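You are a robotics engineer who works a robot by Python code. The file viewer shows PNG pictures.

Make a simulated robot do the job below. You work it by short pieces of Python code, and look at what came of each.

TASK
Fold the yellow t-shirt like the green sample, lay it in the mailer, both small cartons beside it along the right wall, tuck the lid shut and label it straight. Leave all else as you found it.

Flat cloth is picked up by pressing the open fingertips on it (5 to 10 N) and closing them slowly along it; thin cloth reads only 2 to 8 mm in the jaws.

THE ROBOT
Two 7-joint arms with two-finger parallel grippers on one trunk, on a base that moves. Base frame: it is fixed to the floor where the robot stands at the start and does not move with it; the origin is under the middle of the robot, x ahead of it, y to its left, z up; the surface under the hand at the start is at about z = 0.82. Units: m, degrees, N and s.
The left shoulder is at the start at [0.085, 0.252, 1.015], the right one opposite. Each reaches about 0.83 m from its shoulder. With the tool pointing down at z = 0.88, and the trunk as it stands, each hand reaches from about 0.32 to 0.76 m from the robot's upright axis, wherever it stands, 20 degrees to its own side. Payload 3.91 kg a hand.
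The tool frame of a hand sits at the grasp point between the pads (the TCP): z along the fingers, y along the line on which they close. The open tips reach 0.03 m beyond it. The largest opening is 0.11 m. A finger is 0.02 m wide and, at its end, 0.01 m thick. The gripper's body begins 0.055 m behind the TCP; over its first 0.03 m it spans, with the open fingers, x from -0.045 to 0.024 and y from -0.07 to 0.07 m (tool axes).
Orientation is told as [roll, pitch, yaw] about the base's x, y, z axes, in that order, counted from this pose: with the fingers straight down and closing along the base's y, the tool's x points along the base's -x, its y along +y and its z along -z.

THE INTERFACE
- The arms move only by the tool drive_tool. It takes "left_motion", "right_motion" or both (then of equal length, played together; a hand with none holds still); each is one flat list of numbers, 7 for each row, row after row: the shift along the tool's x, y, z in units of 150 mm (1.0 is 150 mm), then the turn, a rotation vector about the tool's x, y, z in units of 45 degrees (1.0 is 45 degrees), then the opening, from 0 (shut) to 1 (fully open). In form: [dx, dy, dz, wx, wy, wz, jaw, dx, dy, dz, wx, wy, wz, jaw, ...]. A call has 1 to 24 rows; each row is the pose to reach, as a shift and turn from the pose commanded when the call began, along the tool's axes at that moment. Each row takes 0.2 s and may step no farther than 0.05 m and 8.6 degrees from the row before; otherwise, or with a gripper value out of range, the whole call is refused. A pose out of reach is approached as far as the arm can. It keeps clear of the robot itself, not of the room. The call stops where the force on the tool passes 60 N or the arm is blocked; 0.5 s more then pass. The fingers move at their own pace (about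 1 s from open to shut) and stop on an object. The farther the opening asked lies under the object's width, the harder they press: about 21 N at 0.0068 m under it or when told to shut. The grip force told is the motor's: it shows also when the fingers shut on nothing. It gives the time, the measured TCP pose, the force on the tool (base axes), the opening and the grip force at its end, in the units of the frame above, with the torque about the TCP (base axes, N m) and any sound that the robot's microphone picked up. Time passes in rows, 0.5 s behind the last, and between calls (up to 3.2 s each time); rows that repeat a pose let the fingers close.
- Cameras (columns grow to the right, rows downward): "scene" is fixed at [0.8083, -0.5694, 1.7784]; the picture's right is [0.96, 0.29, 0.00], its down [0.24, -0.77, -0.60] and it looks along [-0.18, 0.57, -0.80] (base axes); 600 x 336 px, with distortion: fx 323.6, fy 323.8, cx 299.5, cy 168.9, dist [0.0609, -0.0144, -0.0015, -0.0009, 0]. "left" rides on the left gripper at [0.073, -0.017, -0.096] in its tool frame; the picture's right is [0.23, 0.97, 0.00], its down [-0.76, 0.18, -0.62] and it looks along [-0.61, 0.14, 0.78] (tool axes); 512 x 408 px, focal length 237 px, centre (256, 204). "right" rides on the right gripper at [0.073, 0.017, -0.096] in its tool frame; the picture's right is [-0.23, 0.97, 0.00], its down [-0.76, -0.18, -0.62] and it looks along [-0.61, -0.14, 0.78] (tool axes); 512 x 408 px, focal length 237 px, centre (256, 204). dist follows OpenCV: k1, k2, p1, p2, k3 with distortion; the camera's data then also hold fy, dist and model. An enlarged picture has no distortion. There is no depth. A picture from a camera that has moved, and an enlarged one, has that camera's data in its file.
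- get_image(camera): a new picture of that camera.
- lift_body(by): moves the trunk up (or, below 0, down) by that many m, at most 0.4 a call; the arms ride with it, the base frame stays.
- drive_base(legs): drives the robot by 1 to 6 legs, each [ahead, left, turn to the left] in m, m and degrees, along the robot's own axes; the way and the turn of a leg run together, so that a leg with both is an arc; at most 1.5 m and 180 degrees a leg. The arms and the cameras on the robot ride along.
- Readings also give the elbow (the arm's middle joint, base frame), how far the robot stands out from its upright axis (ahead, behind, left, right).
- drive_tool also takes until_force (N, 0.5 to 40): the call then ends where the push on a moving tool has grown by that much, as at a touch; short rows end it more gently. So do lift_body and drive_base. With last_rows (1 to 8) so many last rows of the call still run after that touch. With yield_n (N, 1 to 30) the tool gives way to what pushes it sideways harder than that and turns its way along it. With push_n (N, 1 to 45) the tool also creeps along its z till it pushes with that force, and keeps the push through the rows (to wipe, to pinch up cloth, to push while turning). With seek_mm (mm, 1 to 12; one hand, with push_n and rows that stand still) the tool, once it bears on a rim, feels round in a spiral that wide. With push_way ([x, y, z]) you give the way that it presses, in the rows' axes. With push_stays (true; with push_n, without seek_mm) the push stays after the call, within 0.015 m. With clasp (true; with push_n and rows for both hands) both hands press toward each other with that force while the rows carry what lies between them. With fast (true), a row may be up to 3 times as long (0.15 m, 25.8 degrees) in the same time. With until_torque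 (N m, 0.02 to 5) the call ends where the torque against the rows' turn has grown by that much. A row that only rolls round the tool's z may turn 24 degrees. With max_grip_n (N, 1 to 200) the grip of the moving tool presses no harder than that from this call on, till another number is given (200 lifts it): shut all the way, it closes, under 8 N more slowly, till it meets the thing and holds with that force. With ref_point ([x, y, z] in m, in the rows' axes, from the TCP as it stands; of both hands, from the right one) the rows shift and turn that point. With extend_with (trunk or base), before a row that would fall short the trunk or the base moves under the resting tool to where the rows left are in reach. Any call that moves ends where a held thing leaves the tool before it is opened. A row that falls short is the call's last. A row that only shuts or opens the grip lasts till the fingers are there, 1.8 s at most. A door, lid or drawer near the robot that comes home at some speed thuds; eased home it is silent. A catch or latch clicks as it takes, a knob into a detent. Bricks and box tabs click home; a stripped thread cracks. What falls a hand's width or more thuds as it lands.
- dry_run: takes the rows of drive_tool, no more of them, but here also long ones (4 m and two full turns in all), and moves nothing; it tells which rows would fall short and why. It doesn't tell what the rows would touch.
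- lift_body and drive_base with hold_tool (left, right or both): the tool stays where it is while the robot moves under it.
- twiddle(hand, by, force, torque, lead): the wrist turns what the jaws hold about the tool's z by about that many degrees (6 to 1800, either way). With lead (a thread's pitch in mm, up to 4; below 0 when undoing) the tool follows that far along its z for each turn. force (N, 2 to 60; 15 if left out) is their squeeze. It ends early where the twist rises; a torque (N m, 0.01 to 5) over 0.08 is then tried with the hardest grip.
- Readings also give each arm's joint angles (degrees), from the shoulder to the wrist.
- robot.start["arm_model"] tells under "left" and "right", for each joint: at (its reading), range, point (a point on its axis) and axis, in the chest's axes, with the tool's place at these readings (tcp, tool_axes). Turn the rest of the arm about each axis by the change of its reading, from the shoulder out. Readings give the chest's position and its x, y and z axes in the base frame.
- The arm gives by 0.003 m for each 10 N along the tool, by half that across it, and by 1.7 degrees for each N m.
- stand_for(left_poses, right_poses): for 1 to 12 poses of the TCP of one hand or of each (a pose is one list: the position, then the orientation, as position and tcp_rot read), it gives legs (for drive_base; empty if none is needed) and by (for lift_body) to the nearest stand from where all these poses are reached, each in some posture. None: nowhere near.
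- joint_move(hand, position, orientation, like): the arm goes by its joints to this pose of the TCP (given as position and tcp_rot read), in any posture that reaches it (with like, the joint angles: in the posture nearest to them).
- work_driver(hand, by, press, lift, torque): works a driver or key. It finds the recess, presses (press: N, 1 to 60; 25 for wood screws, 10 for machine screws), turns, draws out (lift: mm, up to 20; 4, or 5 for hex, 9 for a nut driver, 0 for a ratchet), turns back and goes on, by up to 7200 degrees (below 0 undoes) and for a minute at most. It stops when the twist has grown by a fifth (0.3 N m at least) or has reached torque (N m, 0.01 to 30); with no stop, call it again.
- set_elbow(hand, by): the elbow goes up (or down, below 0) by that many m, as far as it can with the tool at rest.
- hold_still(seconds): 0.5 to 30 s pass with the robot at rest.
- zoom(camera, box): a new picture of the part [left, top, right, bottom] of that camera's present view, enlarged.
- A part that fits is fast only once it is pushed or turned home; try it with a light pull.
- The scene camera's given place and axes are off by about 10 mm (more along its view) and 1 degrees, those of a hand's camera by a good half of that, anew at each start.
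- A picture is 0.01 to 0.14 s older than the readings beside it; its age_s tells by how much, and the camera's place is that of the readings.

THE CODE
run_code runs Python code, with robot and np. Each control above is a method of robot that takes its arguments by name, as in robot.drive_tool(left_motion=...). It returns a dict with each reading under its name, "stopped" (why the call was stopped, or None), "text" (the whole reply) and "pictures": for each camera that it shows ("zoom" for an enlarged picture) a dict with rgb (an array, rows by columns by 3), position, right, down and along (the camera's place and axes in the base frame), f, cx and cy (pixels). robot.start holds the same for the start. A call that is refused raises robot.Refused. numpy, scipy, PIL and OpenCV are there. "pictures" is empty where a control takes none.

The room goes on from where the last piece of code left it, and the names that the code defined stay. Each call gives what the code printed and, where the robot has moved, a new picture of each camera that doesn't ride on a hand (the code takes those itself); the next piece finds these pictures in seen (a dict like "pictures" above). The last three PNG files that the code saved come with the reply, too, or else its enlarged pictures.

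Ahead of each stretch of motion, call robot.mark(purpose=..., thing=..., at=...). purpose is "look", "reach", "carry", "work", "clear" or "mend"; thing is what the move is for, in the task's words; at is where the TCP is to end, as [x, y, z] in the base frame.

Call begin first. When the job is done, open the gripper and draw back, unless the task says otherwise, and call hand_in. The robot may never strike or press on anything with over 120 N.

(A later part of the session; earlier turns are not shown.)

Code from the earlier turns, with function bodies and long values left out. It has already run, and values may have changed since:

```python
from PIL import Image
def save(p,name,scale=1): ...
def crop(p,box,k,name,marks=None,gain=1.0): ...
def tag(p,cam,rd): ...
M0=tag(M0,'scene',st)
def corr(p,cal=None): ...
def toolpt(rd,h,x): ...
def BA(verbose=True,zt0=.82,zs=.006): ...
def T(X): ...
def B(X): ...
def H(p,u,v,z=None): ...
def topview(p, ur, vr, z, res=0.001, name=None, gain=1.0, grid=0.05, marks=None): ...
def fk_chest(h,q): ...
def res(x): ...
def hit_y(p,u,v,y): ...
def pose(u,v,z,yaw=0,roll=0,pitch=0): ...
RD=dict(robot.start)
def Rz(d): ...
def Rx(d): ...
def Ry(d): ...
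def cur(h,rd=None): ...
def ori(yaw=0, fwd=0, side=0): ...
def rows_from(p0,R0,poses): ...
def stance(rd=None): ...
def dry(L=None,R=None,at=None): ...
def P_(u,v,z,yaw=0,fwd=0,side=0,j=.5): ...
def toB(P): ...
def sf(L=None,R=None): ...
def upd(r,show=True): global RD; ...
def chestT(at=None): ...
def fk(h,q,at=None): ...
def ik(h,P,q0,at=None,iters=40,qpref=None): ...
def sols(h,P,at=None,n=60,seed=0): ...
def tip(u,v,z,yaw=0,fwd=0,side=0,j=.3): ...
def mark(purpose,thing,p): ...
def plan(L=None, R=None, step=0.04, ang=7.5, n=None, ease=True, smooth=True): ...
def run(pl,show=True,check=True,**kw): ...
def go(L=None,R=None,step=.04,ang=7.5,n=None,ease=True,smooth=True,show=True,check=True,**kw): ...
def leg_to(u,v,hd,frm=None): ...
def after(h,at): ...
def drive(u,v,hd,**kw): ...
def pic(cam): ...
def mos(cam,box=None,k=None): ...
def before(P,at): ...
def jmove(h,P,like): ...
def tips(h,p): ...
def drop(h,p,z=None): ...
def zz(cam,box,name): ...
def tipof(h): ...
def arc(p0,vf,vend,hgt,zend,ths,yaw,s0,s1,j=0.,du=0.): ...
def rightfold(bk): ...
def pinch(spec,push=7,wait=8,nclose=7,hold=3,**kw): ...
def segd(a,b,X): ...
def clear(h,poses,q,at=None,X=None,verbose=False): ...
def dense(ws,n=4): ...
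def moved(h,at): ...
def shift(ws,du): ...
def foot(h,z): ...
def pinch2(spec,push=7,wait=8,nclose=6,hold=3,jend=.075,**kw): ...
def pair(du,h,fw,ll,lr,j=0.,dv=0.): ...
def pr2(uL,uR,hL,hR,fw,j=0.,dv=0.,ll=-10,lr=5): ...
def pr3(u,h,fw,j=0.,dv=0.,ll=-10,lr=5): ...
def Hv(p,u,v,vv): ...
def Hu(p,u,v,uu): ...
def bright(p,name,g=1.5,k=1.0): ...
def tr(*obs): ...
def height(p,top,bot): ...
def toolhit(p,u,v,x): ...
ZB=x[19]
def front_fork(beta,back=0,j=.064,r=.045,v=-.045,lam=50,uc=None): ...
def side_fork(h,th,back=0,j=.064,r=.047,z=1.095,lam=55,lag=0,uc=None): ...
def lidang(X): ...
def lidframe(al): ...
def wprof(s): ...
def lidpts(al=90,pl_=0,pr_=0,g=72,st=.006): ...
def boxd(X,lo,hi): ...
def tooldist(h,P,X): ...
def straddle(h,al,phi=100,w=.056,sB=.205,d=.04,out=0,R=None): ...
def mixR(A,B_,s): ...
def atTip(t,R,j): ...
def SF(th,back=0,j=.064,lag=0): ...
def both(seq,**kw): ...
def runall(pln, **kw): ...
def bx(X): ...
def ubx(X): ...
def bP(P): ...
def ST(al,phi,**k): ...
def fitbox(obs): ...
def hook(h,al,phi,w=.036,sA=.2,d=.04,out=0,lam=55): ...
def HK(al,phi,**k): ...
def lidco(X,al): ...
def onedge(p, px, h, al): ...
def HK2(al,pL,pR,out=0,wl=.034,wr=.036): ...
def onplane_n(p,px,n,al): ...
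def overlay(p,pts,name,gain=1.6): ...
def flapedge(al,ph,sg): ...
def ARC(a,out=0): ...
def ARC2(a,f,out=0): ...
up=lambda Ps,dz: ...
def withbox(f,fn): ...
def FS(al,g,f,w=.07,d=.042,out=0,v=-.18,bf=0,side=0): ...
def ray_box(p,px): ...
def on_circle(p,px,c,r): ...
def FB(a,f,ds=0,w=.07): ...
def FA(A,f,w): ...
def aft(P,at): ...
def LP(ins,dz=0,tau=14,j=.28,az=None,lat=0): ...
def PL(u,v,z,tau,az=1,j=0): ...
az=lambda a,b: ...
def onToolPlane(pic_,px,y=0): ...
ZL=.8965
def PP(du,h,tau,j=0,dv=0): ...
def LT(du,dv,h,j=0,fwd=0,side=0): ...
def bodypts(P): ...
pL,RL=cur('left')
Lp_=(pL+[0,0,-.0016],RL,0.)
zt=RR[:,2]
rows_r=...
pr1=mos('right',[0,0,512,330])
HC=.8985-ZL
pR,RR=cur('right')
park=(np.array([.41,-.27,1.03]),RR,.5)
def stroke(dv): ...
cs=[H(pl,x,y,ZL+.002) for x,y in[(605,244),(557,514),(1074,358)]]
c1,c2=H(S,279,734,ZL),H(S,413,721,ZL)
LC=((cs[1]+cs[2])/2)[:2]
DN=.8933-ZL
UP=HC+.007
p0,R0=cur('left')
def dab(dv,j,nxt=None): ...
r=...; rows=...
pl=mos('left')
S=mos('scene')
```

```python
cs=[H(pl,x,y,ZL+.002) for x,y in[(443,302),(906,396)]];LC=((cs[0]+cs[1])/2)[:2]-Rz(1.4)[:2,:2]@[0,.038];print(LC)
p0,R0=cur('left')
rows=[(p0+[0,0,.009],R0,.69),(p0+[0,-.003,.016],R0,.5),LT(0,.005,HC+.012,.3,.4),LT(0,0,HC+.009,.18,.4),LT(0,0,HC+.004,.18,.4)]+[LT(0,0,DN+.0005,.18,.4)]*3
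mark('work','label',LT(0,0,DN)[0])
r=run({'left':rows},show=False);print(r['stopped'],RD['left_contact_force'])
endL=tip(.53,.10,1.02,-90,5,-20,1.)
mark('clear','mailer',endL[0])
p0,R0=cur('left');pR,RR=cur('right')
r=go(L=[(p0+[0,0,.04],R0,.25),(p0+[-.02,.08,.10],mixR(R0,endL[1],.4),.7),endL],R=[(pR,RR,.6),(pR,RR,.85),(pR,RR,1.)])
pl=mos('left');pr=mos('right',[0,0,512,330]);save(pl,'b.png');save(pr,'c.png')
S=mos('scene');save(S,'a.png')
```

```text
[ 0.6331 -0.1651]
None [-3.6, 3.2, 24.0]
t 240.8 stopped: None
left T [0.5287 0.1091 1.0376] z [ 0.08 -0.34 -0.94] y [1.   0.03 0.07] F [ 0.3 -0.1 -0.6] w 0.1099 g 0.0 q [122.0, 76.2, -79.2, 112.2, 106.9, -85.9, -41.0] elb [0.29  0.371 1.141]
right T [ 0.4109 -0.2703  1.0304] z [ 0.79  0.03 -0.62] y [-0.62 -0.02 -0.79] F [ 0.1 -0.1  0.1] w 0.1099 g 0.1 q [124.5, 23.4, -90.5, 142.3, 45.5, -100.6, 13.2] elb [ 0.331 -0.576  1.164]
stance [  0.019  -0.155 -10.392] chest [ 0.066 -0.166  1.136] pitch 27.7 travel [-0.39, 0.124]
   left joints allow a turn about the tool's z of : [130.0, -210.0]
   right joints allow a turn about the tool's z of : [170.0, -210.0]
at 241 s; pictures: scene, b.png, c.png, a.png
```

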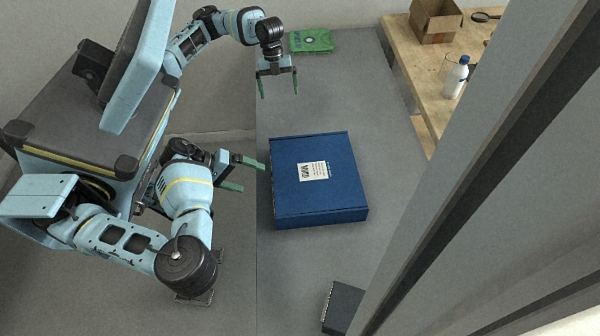

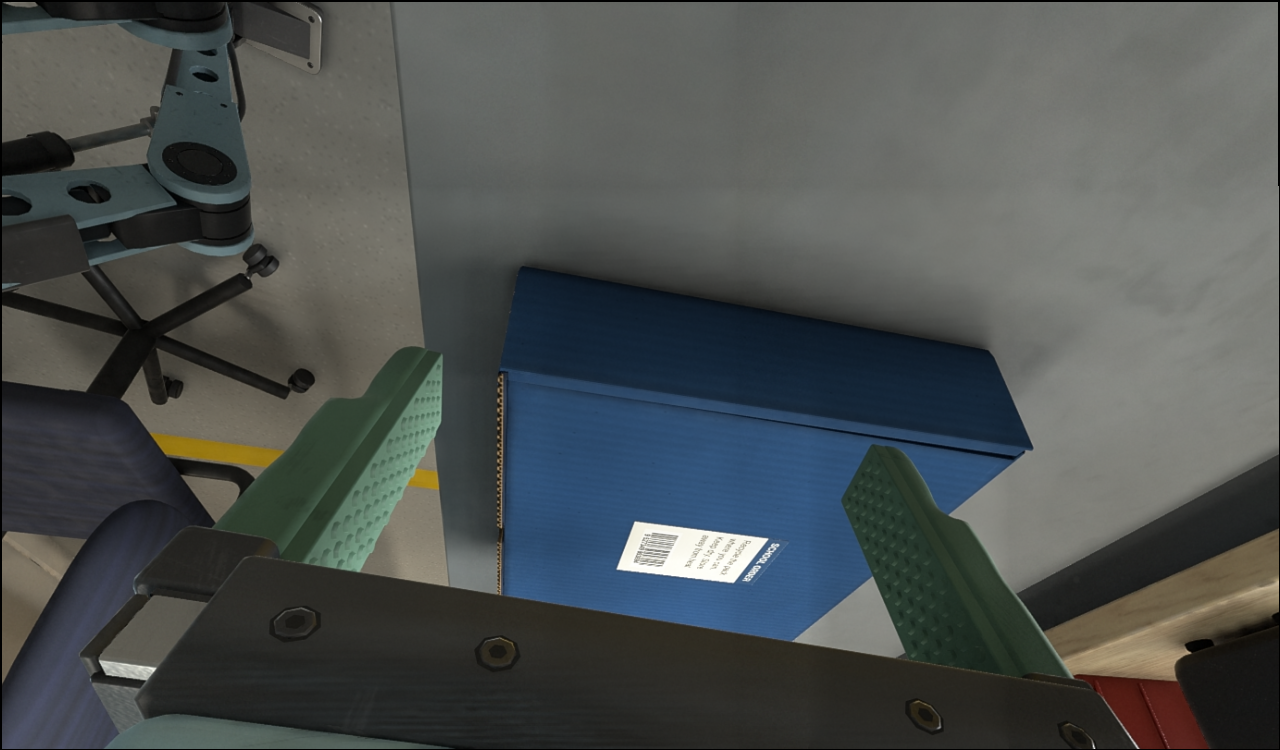

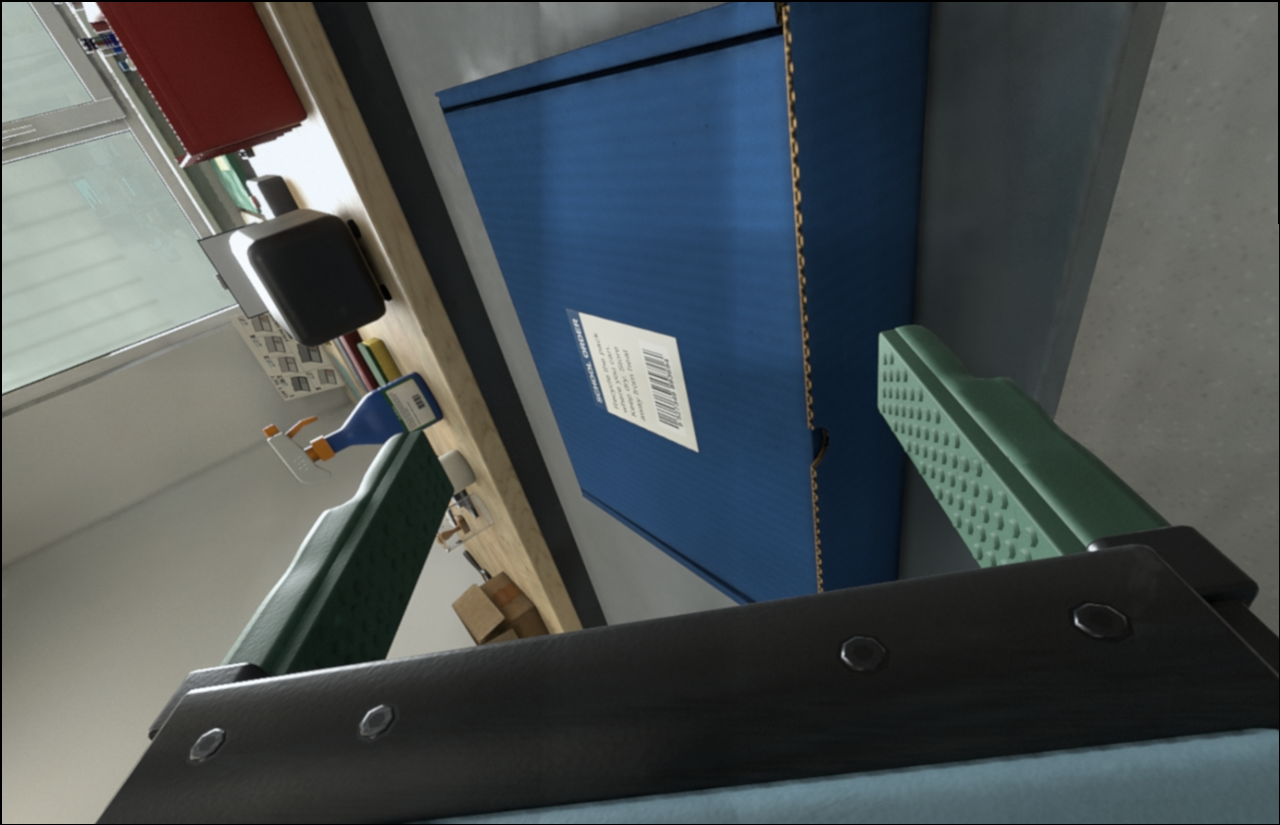

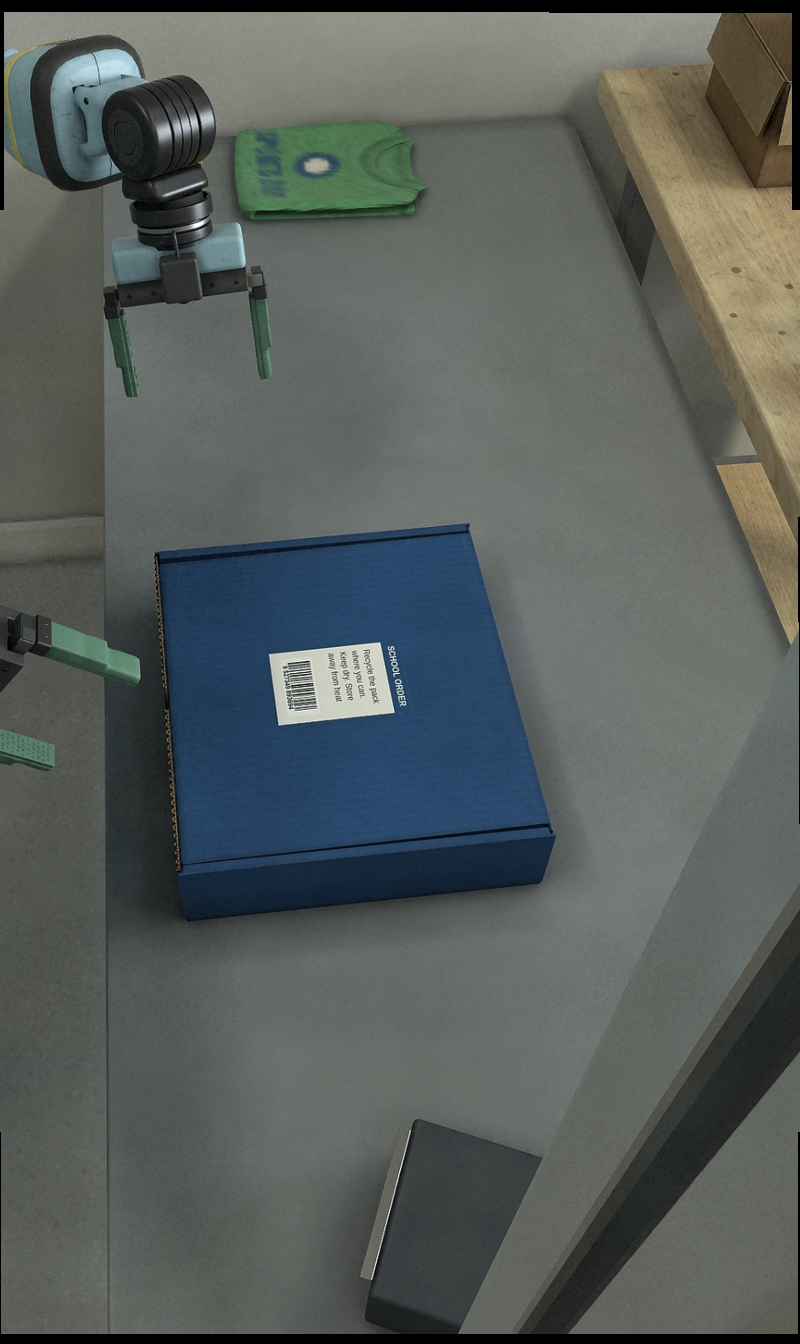

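```python
robot.hold_still(seconds=4)
S=mos('scene')
cb=[H(S,x,y,ZB) for x,y in[(155,553),(469,524),(556,836),(178,874)]]
cl=[H(S,x,y,ZL) for x,y in[(269,654),(380,642),(394,713),(277,726)]]
print('box az',az(cb[0],cb[1]),az(cb[3],cb[2]),'centre',np.mean(cb,0).round(3))
print('label az',az(cl[0],cl[1]),az(cl[3],cl[2]),az(cl[3],cl[0])-90)
zz('right',[290,90,380,220],'c.png')
im=np.concatenate([M0['rgb'],S['rgb']],1).astype(np.uint8);Image.fromarray(im).resize((1280,1075)).save('a.png')
s0=robot.start['pictures']['scene']['rgb'];s1=pic('scene')['rgb']
Image.fromarray(np.concatenate([s0,s1],0).astype(np.uint8)).resize((1050,1176)).save('b.png')
```

```text
box az 1.6058489622148482 1.2001417139034292 centre [ 0.631 -0.169  0.895]
label az 2.378819553532211 2.3276474238084175 0.34881235184761294
at 245 s; pictures: scene, c.png, a.png, b.png
```

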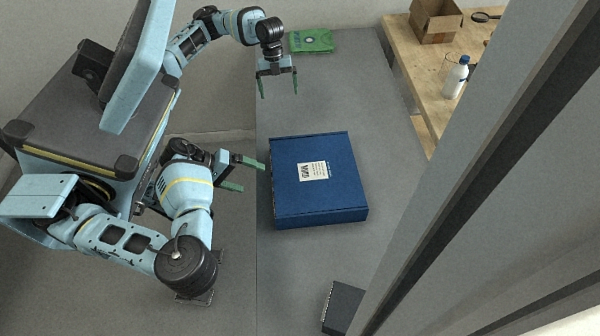

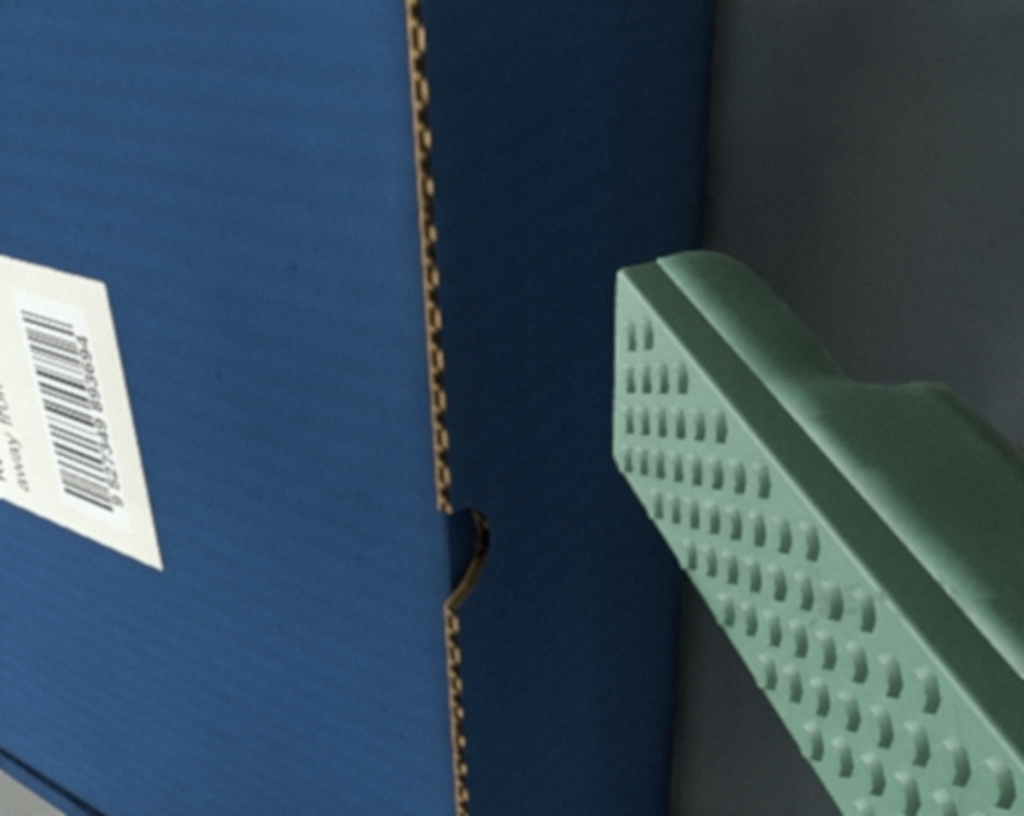

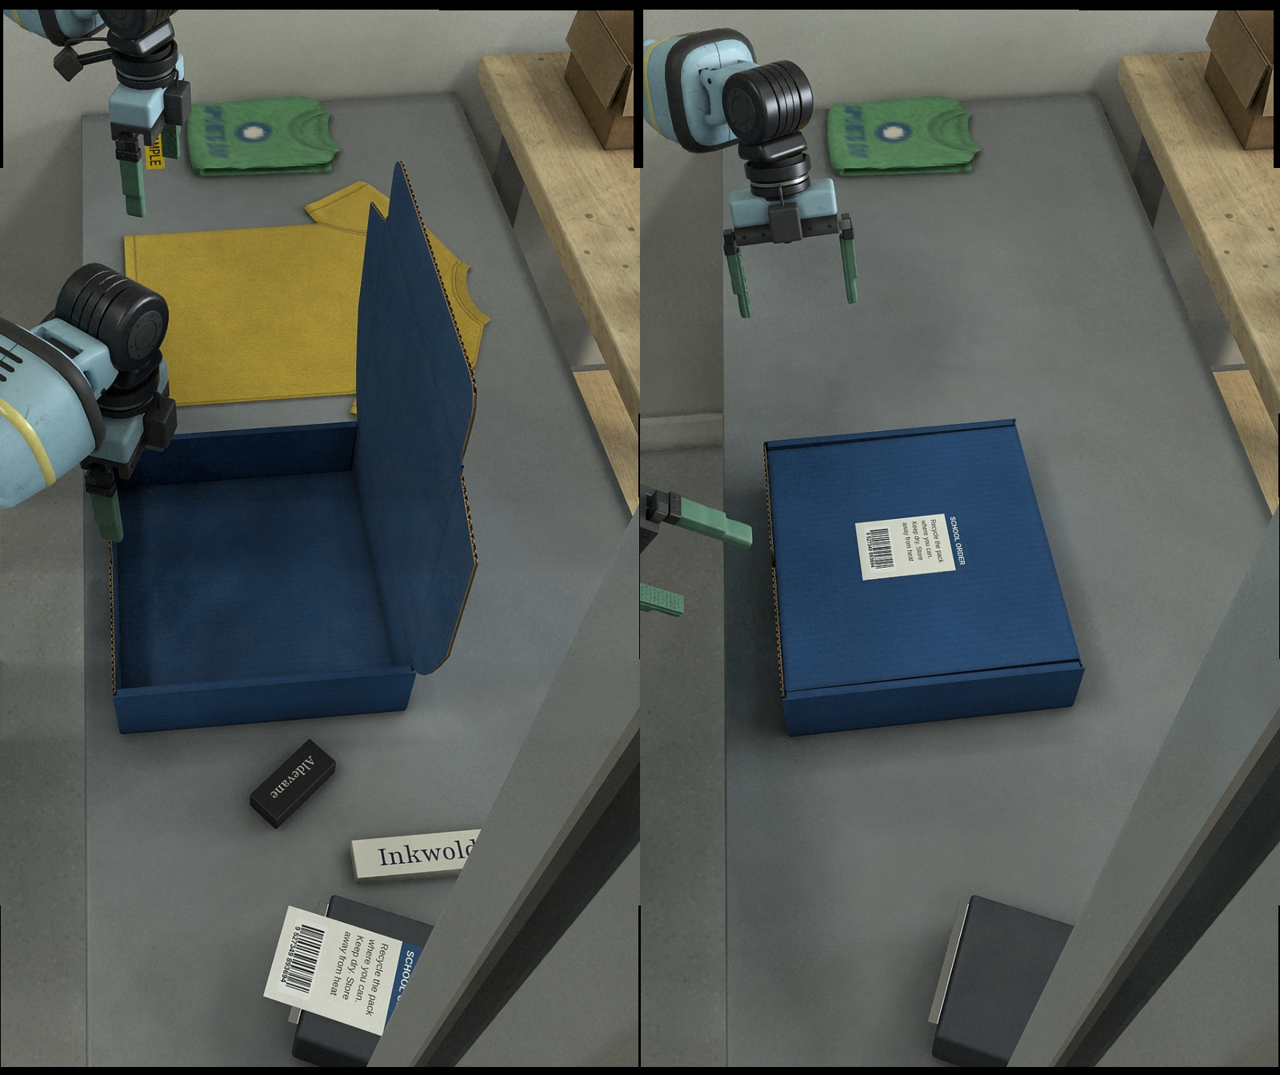

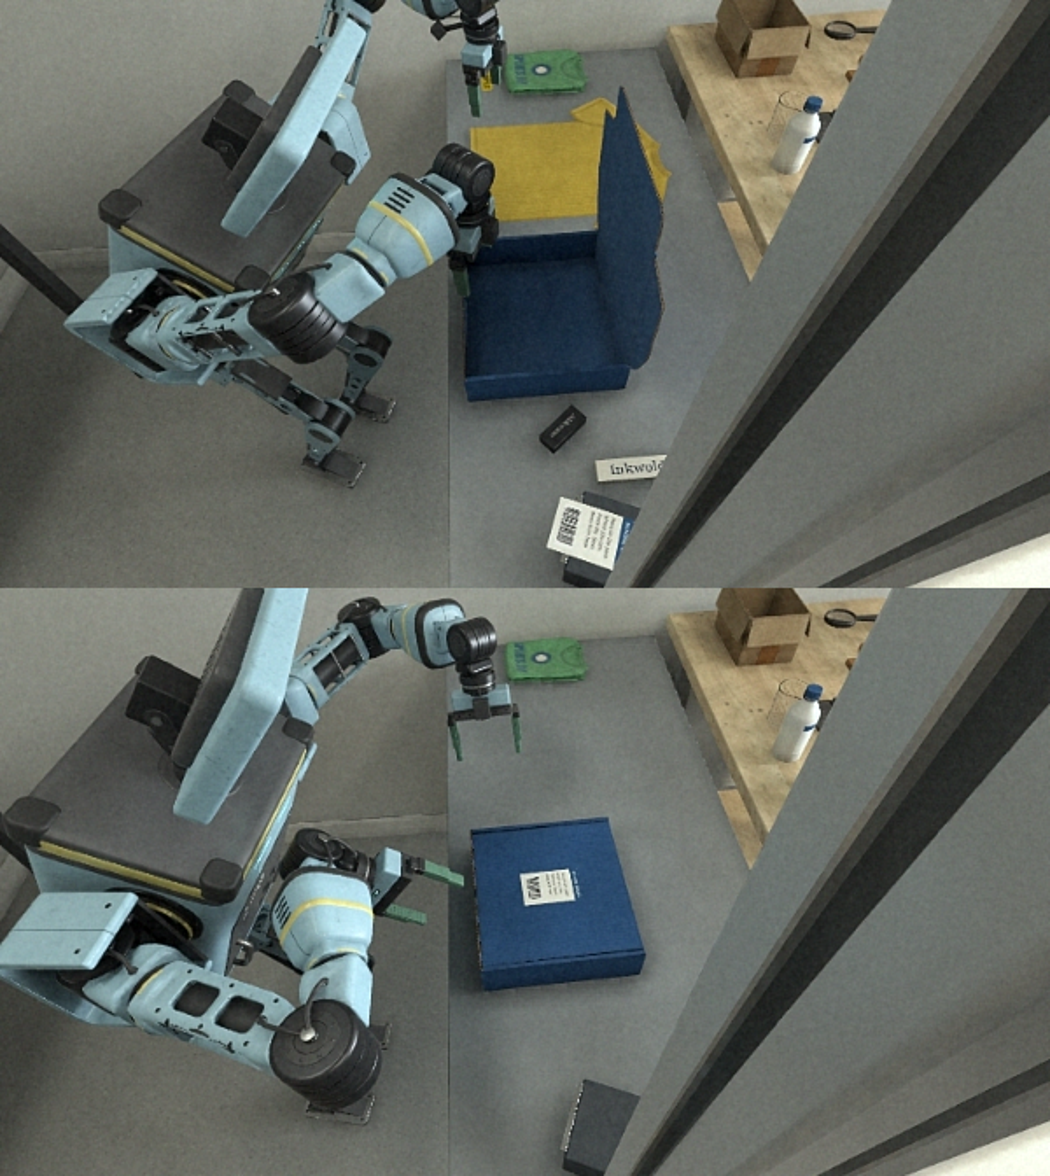

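Request:
hand_in()

```text
Handed in.
```

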